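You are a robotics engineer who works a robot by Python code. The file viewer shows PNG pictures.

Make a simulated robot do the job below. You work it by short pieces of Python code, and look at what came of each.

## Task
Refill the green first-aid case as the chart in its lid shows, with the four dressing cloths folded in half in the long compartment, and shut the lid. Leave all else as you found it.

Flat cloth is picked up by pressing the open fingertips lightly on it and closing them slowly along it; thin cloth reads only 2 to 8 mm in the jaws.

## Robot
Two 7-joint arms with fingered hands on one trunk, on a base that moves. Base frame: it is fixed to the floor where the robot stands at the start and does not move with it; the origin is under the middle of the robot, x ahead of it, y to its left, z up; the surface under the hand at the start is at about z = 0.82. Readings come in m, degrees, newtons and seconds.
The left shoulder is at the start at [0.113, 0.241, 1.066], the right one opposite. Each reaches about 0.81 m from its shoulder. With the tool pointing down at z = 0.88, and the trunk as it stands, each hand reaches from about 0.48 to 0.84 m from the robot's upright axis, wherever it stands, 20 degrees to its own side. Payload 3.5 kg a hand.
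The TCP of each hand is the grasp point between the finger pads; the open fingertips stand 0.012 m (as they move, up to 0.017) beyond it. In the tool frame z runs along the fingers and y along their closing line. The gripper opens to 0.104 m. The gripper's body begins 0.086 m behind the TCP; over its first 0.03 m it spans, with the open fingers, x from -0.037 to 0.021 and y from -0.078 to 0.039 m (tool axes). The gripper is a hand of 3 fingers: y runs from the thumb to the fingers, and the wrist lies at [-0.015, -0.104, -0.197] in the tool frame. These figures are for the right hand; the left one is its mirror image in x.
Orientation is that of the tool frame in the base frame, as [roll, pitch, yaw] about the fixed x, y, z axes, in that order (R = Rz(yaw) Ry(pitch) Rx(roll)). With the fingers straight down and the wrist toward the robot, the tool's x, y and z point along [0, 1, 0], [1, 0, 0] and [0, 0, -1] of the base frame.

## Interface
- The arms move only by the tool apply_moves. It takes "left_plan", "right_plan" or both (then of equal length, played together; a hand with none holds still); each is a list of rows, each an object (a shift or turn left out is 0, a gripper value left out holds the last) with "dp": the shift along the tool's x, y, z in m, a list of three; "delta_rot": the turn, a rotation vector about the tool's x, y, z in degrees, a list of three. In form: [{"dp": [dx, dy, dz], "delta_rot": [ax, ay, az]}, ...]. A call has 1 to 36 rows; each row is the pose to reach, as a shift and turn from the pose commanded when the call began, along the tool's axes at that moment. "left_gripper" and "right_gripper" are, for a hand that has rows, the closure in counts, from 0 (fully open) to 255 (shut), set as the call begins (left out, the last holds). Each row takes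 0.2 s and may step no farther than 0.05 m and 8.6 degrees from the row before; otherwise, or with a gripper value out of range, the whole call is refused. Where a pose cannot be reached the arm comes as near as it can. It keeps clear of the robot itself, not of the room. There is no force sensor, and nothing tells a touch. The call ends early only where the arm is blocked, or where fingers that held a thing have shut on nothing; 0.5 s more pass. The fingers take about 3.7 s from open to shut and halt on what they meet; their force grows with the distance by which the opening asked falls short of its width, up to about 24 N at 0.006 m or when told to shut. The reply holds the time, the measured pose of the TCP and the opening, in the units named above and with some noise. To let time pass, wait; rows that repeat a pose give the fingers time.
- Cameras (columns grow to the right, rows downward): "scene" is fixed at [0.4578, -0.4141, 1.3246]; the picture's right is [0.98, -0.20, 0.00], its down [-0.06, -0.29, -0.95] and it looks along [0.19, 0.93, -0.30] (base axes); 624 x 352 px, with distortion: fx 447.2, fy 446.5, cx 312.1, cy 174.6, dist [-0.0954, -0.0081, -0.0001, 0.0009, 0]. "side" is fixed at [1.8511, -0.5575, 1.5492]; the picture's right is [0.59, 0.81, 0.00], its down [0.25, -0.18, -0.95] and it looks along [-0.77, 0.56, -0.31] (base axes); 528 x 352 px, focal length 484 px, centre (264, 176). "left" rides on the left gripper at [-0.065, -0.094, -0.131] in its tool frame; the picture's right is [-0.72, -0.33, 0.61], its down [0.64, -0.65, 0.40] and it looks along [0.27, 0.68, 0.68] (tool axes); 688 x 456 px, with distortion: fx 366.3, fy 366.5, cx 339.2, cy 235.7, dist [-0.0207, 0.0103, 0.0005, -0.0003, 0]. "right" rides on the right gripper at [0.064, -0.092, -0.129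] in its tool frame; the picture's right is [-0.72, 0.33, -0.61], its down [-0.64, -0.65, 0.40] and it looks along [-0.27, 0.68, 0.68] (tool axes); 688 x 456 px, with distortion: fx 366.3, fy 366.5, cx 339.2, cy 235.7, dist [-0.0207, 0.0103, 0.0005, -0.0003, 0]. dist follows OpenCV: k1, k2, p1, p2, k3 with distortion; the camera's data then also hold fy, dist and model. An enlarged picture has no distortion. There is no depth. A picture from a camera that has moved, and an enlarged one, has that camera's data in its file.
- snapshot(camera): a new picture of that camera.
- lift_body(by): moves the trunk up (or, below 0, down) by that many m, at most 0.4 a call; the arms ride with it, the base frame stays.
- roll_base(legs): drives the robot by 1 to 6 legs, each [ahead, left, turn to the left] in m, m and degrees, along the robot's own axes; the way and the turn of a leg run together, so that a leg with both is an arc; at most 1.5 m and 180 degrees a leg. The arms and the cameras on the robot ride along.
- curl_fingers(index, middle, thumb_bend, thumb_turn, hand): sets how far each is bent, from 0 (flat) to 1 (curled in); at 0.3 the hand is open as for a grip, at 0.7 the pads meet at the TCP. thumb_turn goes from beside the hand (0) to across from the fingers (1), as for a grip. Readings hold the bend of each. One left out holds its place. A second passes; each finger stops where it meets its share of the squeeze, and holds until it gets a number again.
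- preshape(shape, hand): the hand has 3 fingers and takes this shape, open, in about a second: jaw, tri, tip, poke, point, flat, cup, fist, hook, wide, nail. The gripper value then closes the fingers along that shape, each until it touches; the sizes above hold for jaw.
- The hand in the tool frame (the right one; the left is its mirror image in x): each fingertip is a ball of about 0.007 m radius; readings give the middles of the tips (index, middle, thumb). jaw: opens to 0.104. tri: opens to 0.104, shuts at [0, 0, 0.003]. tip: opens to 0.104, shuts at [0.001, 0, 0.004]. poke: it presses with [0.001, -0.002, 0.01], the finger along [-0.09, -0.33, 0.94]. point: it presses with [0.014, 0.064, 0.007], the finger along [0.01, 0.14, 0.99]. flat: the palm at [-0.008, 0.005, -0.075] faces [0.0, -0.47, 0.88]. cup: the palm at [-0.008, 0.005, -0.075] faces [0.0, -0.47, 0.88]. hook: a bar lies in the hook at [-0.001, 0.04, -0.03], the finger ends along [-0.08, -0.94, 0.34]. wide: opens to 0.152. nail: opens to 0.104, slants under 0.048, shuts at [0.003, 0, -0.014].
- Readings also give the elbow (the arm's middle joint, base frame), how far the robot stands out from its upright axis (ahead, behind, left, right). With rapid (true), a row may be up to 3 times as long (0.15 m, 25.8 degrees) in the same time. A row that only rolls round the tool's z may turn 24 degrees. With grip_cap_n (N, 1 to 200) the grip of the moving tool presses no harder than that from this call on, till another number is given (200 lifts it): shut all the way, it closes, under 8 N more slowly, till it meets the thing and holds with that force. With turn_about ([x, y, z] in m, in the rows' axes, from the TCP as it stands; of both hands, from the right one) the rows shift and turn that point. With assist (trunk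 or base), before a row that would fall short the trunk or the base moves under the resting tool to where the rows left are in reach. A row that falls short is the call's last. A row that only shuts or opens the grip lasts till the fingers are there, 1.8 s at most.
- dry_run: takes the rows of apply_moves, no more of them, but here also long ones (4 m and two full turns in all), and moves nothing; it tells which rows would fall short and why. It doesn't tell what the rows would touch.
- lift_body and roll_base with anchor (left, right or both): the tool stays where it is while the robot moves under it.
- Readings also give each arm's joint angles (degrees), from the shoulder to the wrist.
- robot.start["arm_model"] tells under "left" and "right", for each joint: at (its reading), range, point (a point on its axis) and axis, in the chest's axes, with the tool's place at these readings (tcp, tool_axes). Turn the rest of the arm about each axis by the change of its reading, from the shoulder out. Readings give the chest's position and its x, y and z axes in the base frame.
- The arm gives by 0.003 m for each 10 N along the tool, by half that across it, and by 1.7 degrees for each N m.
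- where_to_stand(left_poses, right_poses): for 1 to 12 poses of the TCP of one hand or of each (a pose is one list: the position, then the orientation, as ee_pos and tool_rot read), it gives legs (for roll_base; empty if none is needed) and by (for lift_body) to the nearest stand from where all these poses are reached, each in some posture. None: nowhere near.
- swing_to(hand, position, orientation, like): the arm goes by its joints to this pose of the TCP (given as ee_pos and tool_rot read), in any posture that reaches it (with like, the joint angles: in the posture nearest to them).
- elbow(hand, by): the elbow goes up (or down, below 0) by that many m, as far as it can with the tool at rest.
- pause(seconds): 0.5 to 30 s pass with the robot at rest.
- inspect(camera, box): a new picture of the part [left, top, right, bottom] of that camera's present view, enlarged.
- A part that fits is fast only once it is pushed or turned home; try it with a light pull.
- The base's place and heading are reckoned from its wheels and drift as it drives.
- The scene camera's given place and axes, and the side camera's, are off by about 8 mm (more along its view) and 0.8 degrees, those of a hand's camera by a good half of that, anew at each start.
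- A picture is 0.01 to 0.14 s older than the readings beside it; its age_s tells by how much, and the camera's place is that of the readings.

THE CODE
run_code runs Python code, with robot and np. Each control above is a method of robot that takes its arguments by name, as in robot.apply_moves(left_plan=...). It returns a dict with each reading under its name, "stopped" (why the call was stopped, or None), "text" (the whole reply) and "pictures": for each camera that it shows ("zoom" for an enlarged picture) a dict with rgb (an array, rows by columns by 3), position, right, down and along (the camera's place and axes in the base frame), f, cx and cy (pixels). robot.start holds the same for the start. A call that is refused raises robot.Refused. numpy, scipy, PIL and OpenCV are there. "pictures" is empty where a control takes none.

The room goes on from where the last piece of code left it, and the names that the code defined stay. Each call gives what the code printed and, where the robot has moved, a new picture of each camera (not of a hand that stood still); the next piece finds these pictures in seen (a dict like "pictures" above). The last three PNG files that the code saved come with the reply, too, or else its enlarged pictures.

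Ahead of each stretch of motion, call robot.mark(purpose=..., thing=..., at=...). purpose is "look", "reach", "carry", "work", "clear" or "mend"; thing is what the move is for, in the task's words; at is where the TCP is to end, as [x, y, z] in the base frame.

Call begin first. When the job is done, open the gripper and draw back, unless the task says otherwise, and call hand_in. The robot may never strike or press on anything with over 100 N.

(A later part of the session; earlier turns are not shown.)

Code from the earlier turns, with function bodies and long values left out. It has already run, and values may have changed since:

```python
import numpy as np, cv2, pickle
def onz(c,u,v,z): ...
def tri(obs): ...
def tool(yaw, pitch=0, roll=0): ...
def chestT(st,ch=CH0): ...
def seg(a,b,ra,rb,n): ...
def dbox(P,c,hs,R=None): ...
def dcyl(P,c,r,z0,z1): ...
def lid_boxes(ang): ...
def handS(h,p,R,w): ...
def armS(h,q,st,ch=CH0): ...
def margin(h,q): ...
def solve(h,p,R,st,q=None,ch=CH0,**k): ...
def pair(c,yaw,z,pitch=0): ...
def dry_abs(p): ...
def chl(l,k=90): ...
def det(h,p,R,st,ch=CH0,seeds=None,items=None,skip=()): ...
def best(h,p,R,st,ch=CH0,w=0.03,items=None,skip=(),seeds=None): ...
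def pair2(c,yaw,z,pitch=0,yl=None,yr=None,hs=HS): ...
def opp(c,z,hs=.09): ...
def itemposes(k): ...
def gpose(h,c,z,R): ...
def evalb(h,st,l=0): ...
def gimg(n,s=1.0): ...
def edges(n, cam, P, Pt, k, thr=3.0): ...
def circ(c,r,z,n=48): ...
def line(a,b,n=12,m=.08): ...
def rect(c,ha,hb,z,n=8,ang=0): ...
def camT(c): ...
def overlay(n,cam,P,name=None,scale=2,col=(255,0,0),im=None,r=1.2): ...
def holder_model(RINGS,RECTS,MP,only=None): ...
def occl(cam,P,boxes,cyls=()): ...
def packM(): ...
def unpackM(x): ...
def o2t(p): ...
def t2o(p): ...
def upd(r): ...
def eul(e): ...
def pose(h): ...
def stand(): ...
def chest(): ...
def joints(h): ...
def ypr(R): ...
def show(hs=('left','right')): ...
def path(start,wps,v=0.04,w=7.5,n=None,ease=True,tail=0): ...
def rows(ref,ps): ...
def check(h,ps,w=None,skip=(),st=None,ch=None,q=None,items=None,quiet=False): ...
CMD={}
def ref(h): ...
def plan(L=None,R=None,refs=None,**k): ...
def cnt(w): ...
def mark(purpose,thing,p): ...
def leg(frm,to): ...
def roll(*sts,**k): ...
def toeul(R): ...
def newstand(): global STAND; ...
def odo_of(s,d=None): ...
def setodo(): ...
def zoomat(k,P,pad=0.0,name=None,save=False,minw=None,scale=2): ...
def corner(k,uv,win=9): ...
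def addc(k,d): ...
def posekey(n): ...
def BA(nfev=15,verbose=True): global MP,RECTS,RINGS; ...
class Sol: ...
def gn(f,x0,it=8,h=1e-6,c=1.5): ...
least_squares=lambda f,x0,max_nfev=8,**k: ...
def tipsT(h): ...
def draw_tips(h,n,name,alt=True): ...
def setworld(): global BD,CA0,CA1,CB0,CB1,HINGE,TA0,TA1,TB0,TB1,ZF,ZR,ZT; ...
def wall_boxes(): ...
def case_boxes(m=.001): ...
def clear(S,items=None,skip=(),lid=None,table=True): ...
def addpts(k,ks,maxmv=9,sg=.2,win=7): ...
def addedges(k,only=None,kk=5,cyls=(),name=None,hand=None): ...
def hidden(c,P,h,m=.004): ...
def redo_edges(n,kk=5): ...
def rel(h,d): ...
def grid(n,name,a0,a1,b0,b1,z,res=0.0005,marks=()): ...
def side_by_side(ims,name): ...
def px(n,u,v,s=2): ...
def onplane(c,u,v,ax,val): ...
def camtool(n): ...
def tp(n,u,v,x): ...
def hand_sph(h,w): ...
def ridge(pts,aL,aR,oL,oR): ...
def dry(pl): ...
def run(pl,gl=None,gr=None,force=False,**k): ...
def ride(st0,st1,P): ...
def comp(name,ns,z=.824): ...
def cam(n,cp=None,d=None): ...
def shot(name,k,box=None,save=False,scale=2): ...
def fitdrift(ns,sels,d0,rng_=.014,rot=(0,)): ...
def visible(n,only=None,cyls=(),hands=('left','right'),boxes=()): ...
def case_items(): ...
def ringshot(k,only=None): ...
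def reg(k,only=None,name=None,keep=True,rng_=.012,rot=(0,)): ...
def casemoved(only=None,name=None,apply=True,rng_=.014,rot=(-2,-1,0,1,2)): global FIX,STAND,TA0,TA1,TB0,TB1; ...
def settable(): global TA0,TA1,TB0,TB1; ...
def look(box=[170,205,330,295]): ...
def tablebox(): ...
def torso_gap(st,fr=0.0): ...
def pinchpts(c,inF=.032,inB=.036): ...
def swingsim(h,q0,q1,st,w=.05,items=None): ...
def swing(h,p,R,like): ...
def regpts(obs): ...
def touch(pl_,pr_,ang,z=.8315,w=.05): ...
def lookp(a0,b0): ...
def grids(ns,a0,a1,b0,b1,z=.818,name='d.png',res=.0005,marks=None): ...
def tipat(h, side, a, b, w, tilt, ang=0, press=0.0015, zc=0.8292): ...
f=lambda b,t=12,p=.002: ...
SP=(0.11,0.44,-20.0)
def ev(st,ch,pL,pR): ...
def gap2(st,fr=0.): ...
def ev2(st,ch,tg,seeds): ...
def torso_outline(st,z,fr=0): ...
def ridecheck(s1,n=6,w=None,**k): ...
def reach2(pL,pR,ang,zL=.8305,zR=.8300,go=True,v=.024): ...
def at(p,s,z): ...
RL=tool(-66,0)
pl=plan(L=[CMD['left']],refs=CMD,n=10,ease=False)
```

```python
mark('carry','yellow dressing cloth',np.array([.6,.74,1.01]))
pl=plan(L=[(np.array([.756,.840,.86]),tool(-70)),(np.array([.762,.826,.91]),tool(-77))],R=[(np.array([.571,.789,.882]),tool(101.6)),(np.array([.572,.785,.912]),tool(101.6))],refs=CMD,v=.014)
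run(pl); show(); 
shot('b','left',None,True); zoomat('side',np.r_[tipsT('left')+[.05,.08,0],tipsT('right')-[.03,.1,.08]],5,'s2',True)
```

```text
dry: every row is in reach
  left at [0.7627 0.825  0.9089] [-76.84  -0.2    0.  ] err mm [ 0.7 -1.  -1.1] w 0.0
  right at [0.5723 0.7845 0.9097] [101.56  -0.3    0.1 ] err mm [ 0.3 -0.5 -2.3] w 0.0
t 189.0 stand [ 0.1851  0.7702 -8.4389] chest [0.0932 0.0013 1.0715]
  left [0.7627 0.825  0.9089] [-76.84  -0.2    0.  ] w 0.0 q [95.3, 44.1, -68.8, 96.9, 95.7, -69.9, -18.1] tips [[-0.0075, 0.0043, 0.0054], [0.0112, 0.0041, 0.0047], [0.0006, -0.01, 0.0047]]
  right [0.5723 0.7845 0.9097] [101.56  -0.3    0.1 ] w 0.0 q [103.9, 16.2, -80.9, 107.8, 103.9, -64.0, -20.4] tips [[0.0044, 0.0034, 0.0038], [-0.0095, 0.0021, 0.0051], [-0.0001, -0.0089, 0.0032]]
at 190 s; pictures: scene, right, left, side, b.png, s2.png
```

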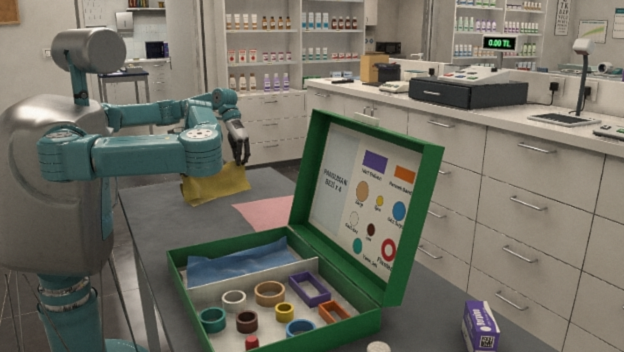

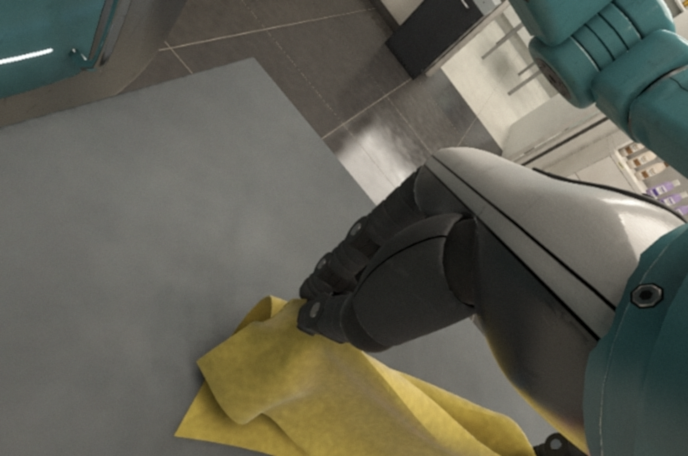

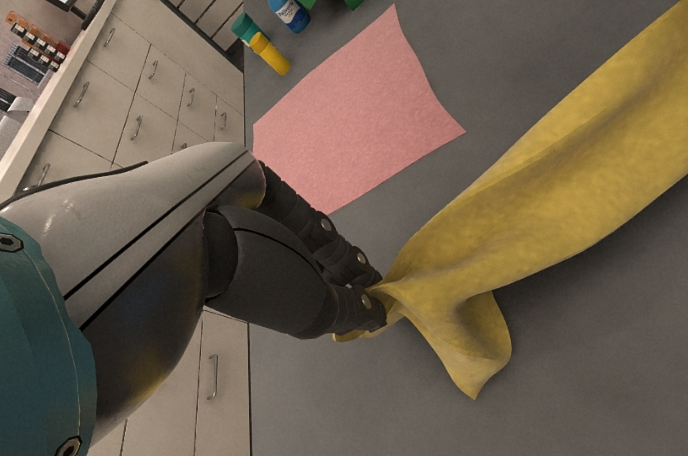

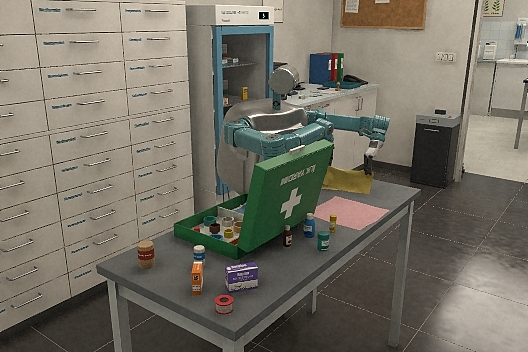

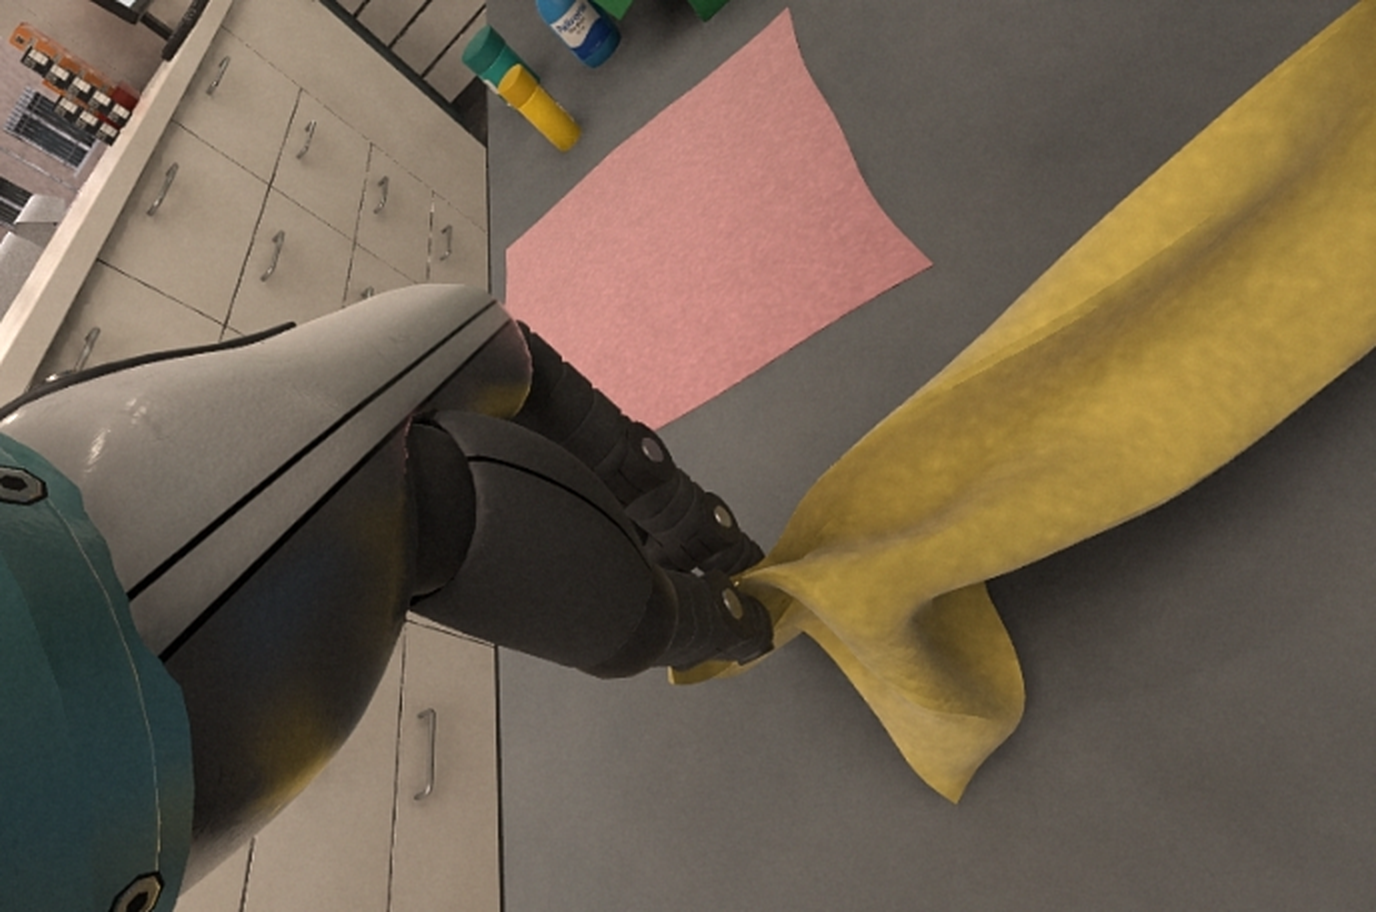

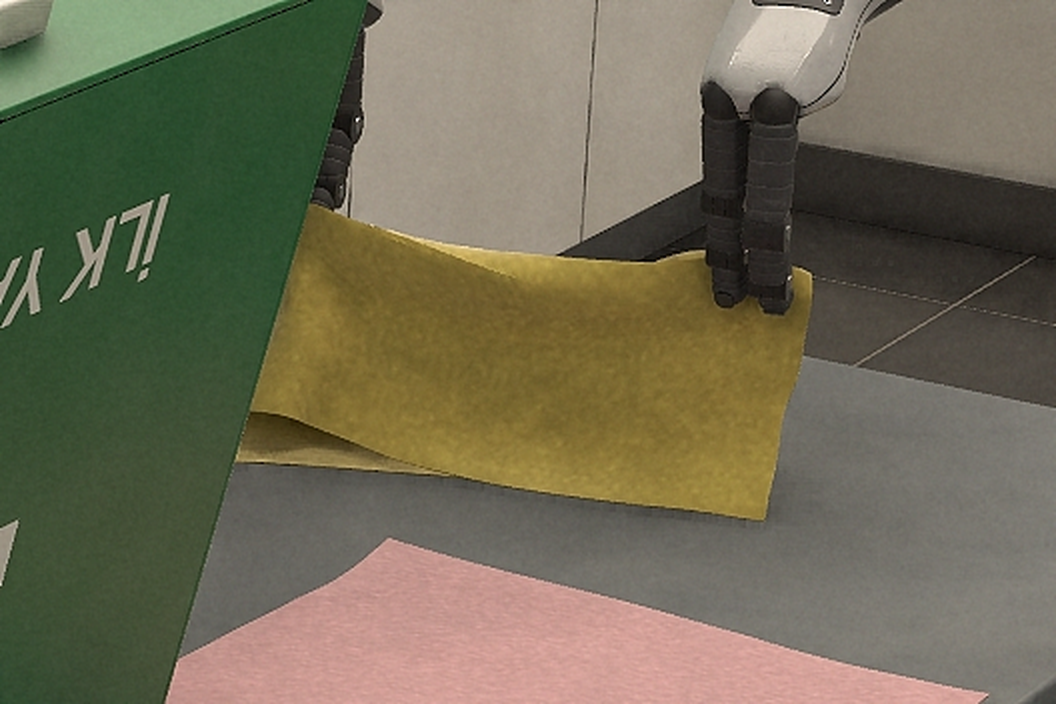

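```python
tL=(np.array([.686,.31,1.02]),tool(-90,0)); tR=(np.array([.490,.31,1.02]),tool(90,0))
uL=ride(SP,stand(),tL); uR=ride(SP,stand(),tR)
pl=plan(L=[(np.array([.767,.81,.97]),tool(-78)),uL],R=[(np.array([.575,.771,.972]),tool(101.6)),uR],refs=CMD,v=.026)
run(pl); show(); 
shot('b','left',None,True); shot('c','right',None); zoomat('side',np.r_[tipsT('left'),tipsT('right')-[0,0,.13]],8,'s2',True); zoomat('scene',np.r_[tipsT('left'),tipsT('right')-[0,0,.13]],25,'a',True)
```

```text
dry: every row is in reach
  left at [0.7764 0.7576 1.0189] [-78.24  -0.2    0.  ] err mm [ 1.  -0.6 -1.1] w 0.0
  right at [0.5836 0.7188 1.0178] [101.66  -0.3    0.1 ] err mm [ 0.2 -0.2 -2.2] w 0.0
t 195.4 stand [ 0.1851  0.7702 -8.4389] chest [0.0936 0.0013 1.0709]
  left [0.7764 0.7576 1.0189] [-78.24  -0.2    0.  ] w 0.0 q [109.7, 28.3, -67.5, 80.2, 100.2, -79.6, -15.6] tips [[-0.0075, 0.0043, 0.0054], [0.0112, 0.0041, 0.0047], [0.0006, -0.01, 0.0047]]
  right [0.5836 0.7188 1.0178] [101.66  -0.3    0.1 ] w 0.0 q [112.3, 24.0, -69.7, 104.2, 118.7, -77.4, -25.3] tips [[0.0044, 0.0034, 0.0038], [-0.0095, 0.0021, 0.0051], [-0.0001, -0.0089, 0.0032]]
at 197 s; pictures: scene, right, left, side, b.png, s2.png, a.png
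```

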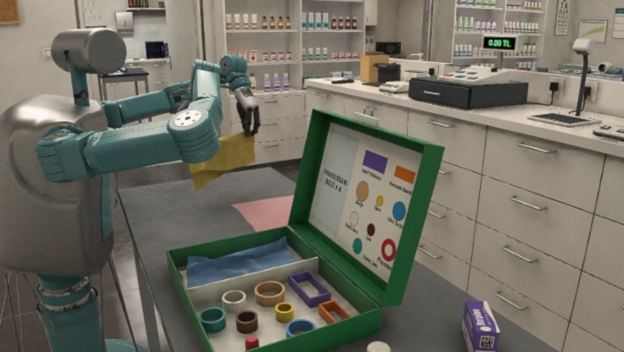

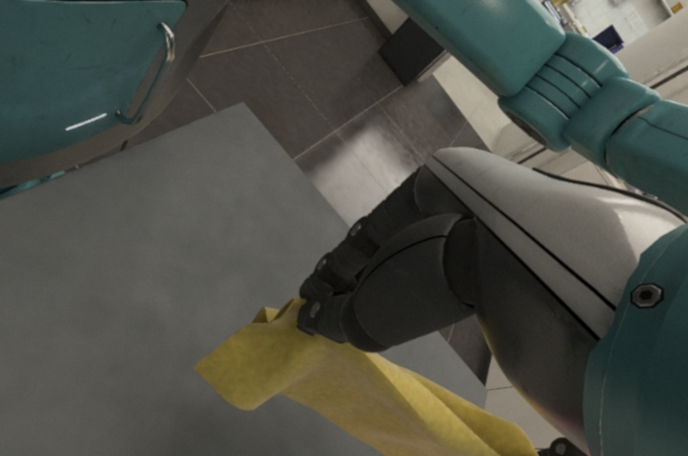

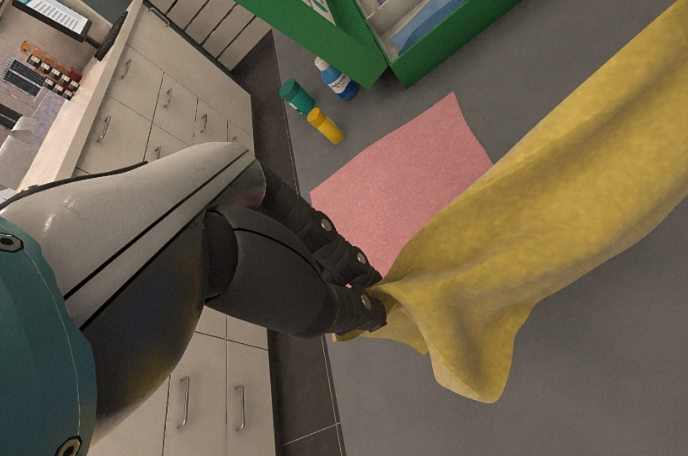

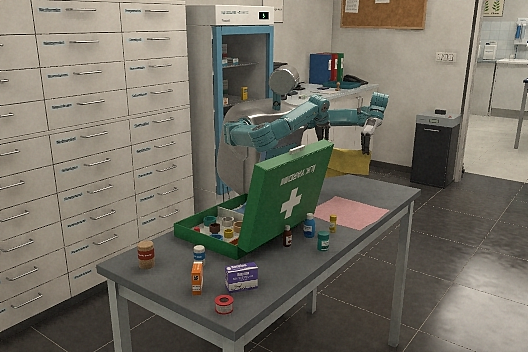

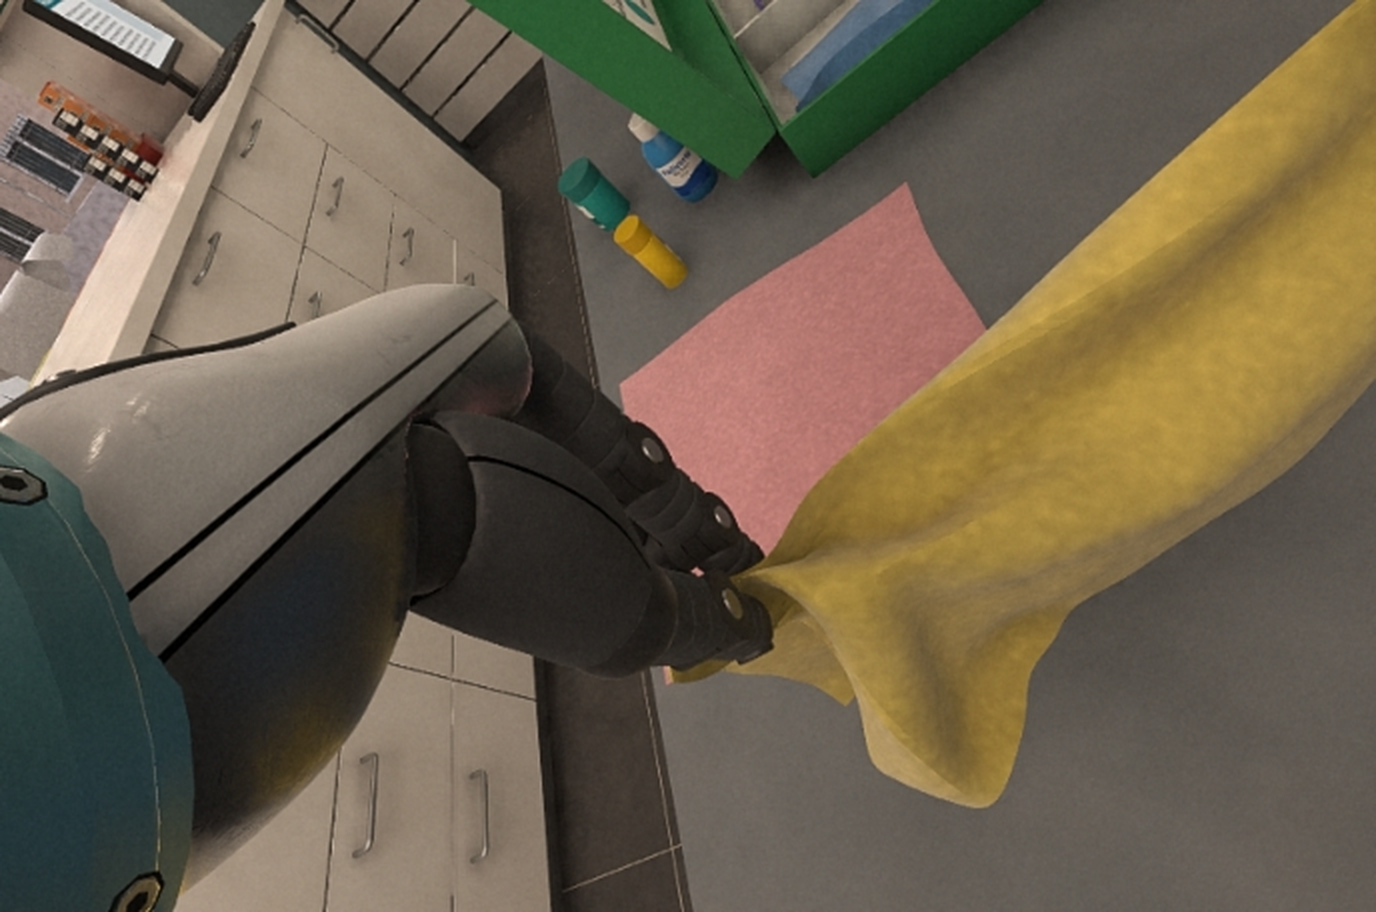

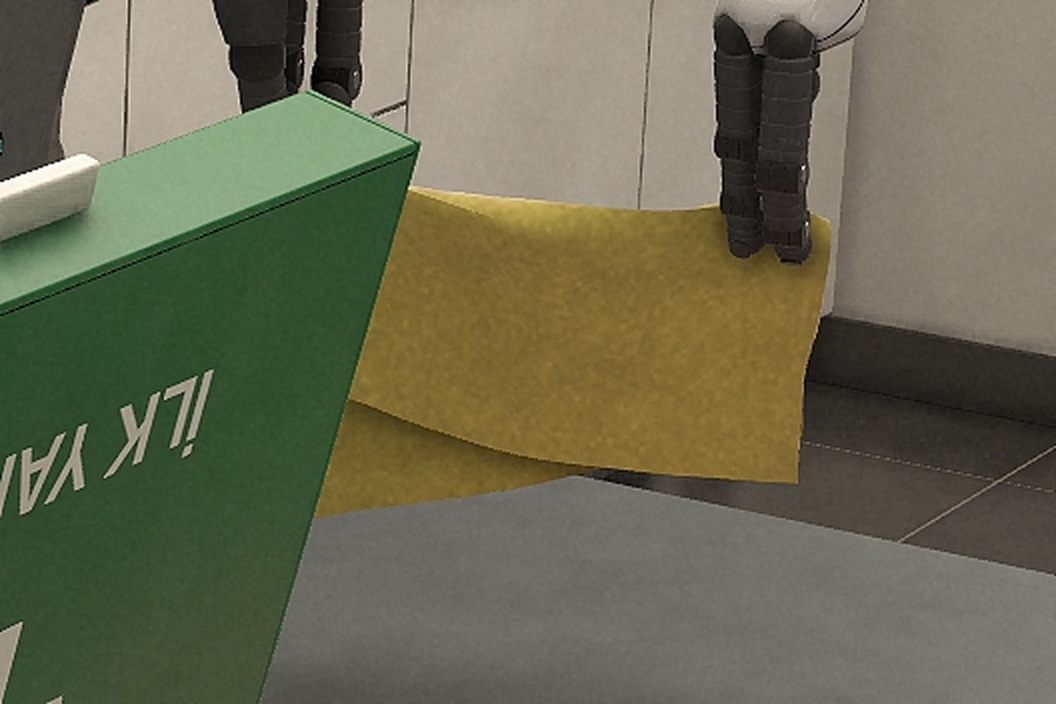

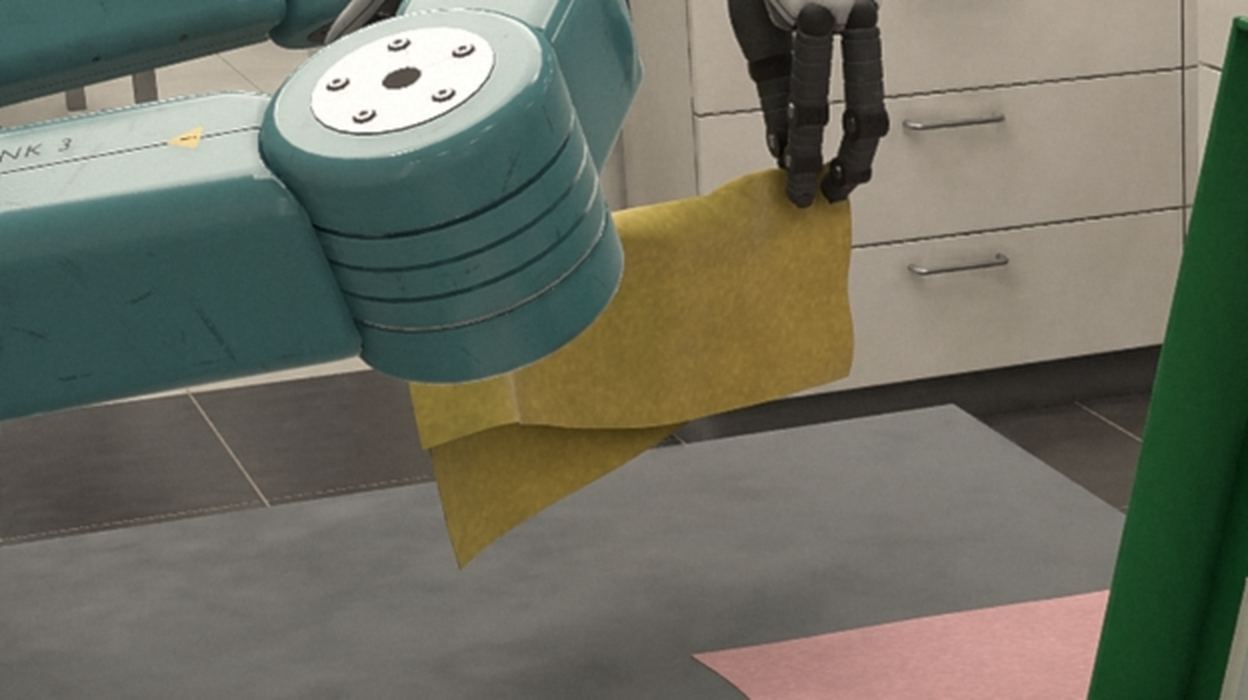

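```python
mark('mend','yellow dressing cloth',np.array([.76,.84,.835]))
pL,RL=CMD['left']; pR,RR=CMD['right']
S=[(0,.945,.95),(.02,.92,.928),(.055,.897,.912),(.075,.872,.90),(.078,.852,.893),(.078,.838,.888)]
dv=np.array([.98,.2,0])
pl=plan(L=[(at(pL,s,z)-dv*.004*i/5,RL) for i,(s,z,_) in enumerate(S)],R=[(at(pR,s*.8,z)+dv*.004*i/5,RR) for i,(s,_,z) in enumerate(S)],refs=CMD,v=.02)
for h in pl: check(h,pl[h][1],w=0,skip=('table',))
run(pl)
pl=plan(L=[rel('left',[0,0,.006]),rel('left',[.003,0,.024])],refs=CMD,n=6); run(pl,cnt(.04)); show()
shot('b','left',[280,200,560,410],True); zoomat('side',np.array([[.77,.83,.83]]),0,'s2',True,minw=48); zoomat('scene',np.array([[.76,.83,.83]]),0,'a',True,minw=60)
```

```text
left: n=13 ikerr=0.0000 margin=(36, 0) hand=(0.3446, 'lid', 1) arm=(0.4554, 'lid', 3) self=(0.061, 0) qend=[ 87.  47. -71.  99.  93. -63. -23.]
  right: n=13 ikerr=0.0000 margin=(34, 5) hand=(0.255, 'lid', 4) arm=(0.1216, 'case', 12) self=(0.044, 11) qend=[ 99.  17. -80. 108. 100. -65. -21.]
  dry: every row is in reach
  left at [0.7566 0.8328 0.8366] [-78.24  -0.1    0.  ] err mm [ 0.7 -1.  -1.4] w 0.0
  right at [0.5755 0.7801 0.8854] [101.66  -0.4    0.1 ] err mm [ 0.7 -0.8 -2.6] w 0.0
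  dry: every row is in reach
  left at [0.7591 0.8331 0.8604] [-78.24  -0.1    0.  ] err mm [ 0.2 -0.8 -1.6] w 0.0391
t 201.9 stand [ 0.1851  0.7702 -8.4389] chest [0.0934 0.0014 1.0713]
  left [0.7591 0.8331 0.8604] [-78.24  -0.1    0.  ] w 0.0391 q [90.7, 46.3, -71.6, 98.1, 94.5, -64.6, -22.3] tips [[-0.0066, 0.0266, 0.0039], [0.0108, 0.0275, 0.0042], [0.0001, -0.0283, 0.0035]]
  right [0.5752 0.7804 0.8856] [101.66  -0.3    0.1 ] w 0.0 q [100.7, 17.0, -82.0, 108.0, 101.1, -63.2, -21.7] tips [[0.0044, 0.0034, 0.0038], [-0.0095, 0.0021, 0.0051], [-0.0001, -0.0089, 0.0032]]
at 202 s; pictures: scene, right, left, side, b.png, s2.png, a.png
```

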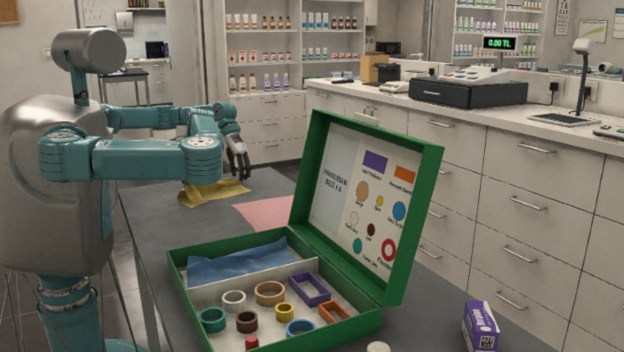

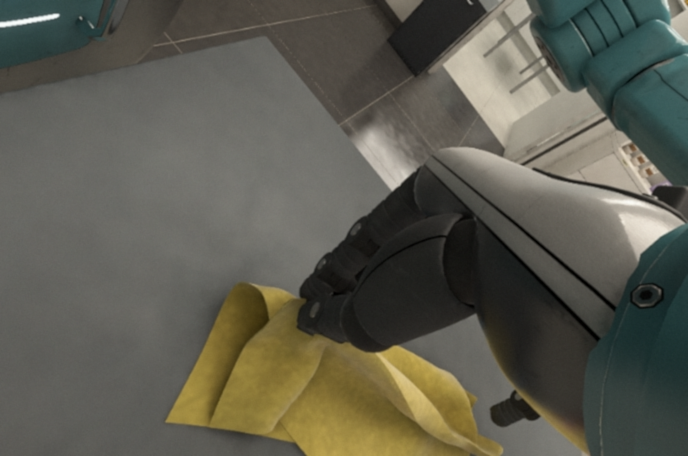

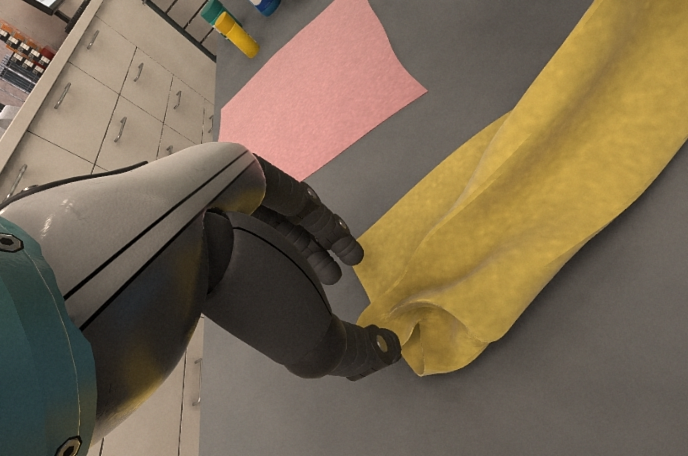

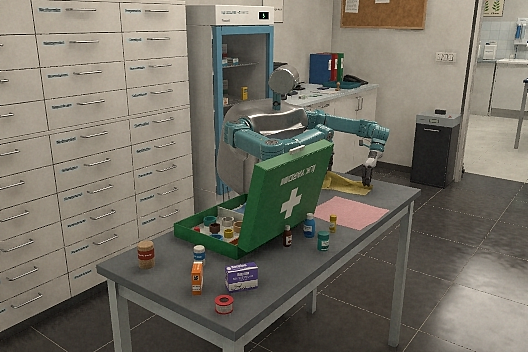

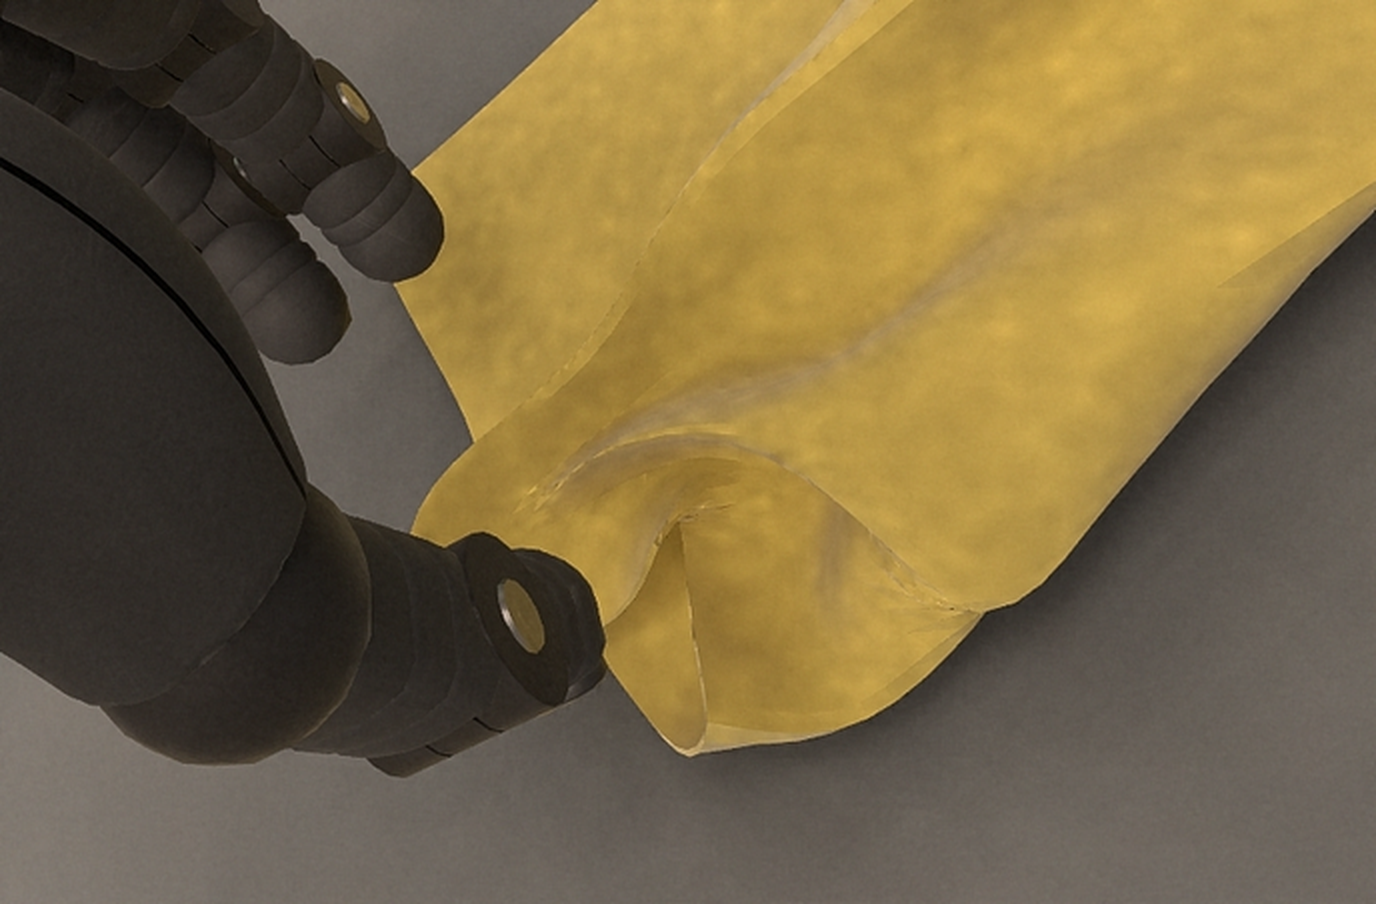

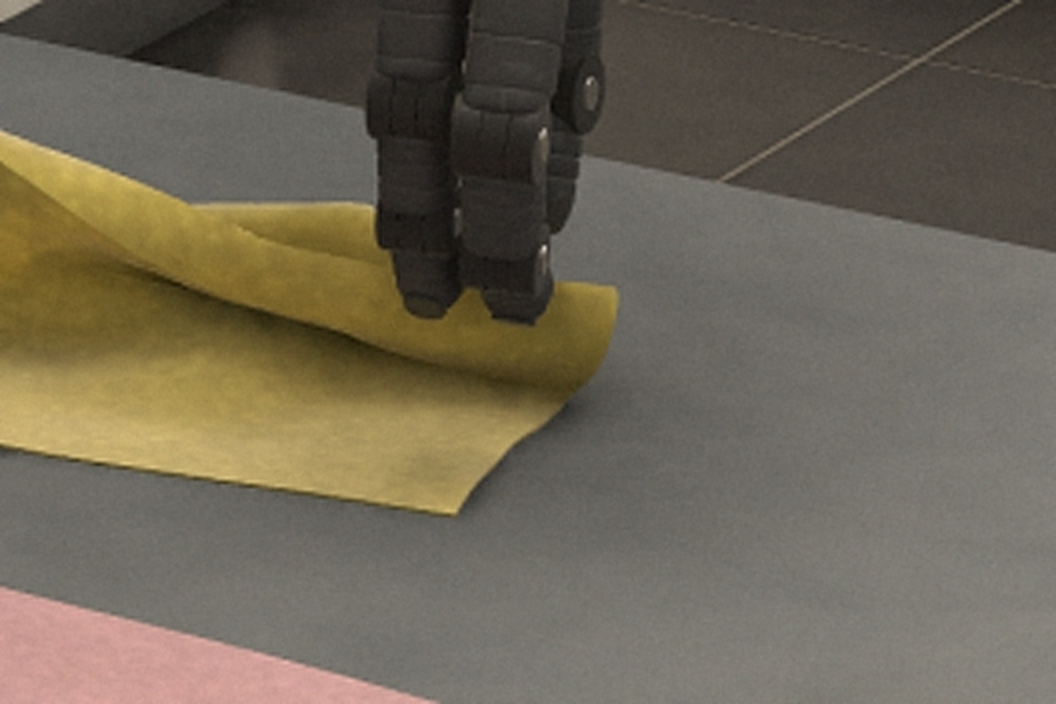

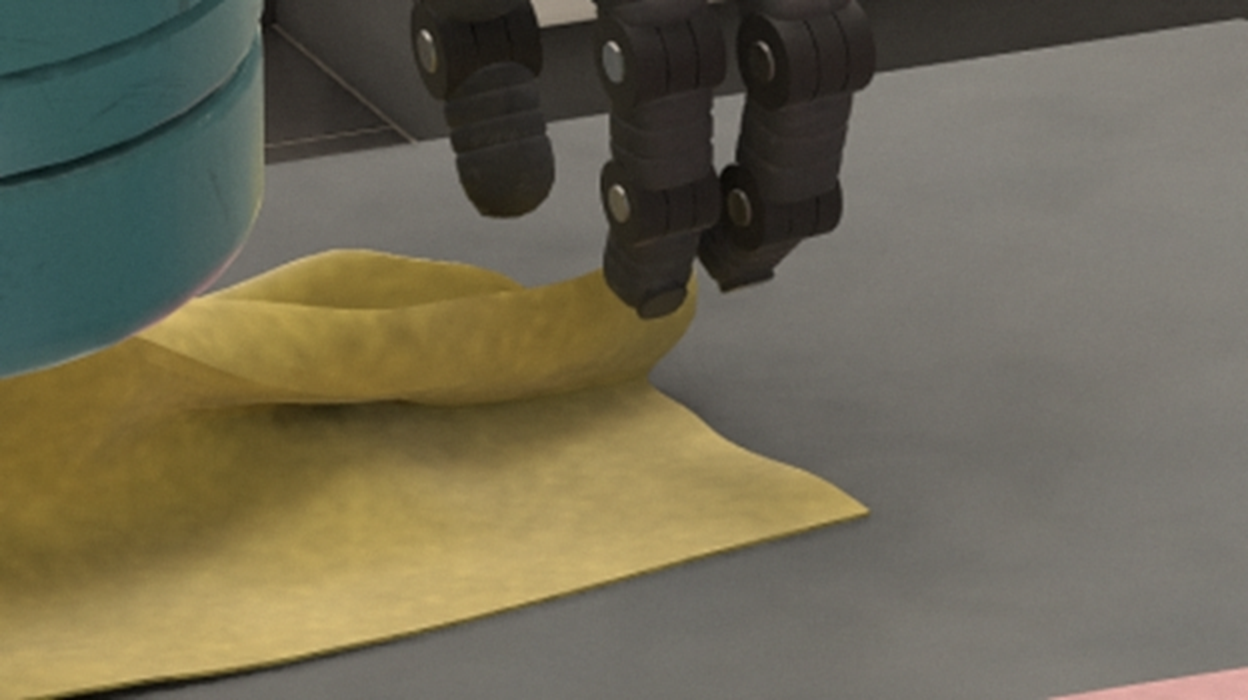

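```python
print('end top',tri([px('s2',617,288),px('a',692,275)]),'corner',tri([px('s2',457,515),px('a',869,511)]),'foot',tri([px('s2',572,395),px('a',651,382)]))
shot('c','right',[400,370,530,456],True)
grids(['b'],.68,.82,.74,.92,z=.838,name='e.png',res=.0002)
```

```text
end top (array([0.7786, 0.8474, 0.8392]), [0.0036, 0.0036]) corner (array([0.7821, 0.7735, 0.8169]), [0.0, 0.0]) foot (array([0.7711, 0.8476, 0.8181]), [0.0003, 0.0003])
at 202 s; pictures: c.png, e.png
```

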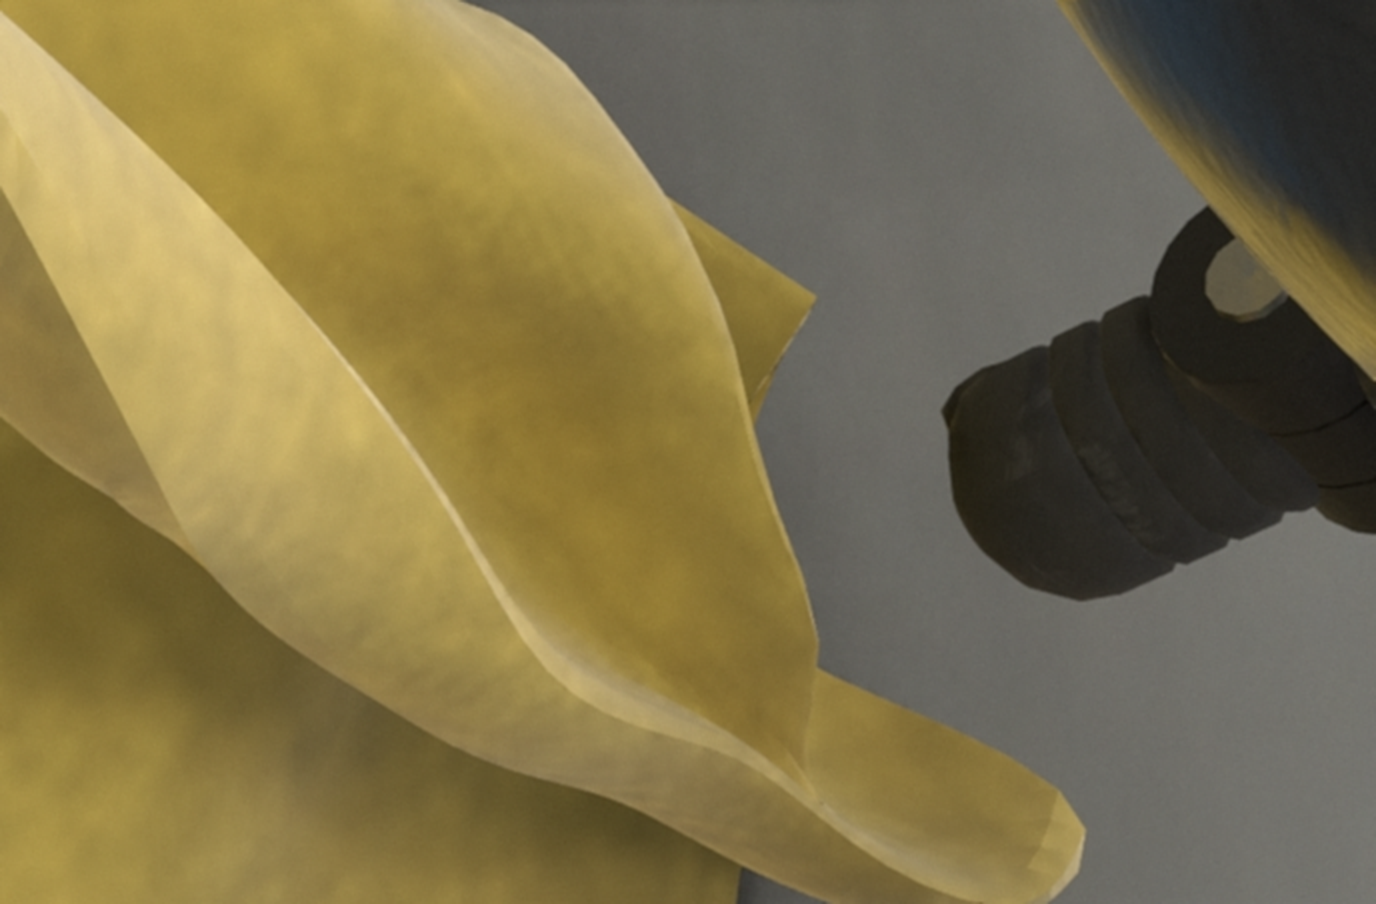

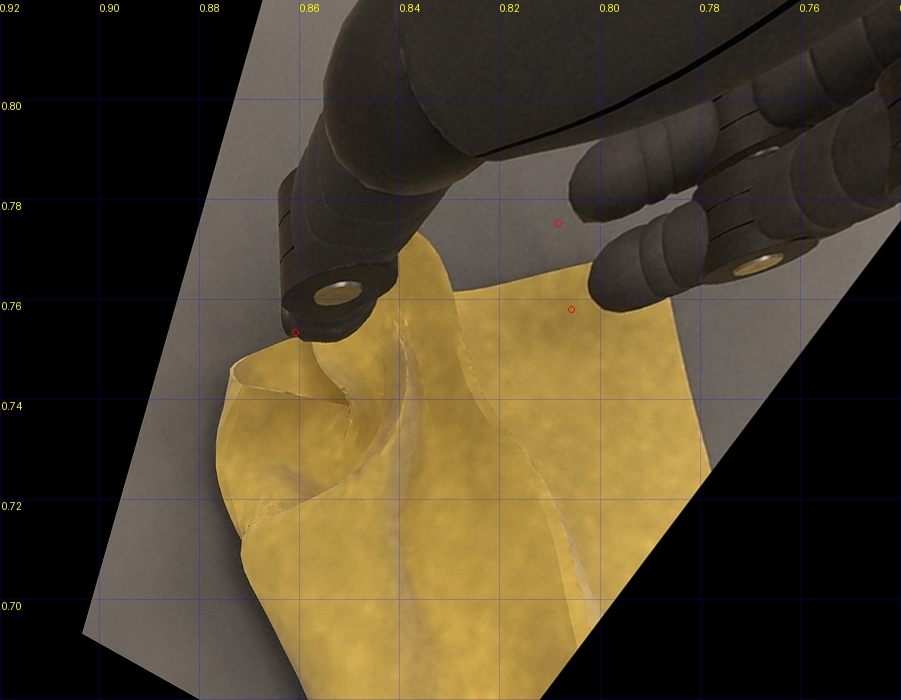

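```python
RL=tool(-80,0)
pl=plan(L=[(np.array([.7635,.843,.853]),RL),(np.array([.7635,.843,.838]),RL)],refs=CMD,v=.012); run(pl,cnt(.034)); print(tipsT('left'))
shot('b','left',[280,200,520,380],True); shot('c','right',[400,370,530,456],True);zoomat('side',np.array([[.77,.83,.83]]),0,'s2',True,minw=48)
```

```text
dry: every row is in reach
  left at [0.7638 0.8424 0.8363] [-79.84  -0.1    0.  ] err mm [ 0.3 -0.6 -1.7] w 0.0354
[[0.7624 0.8176 0.8322]
 [0.7792 0.8212 0.8316]
 [0.7597 0.8668 0.8343]]
at 203 s; pictures: scene, left, side, b.png, c.png, s2.png
```

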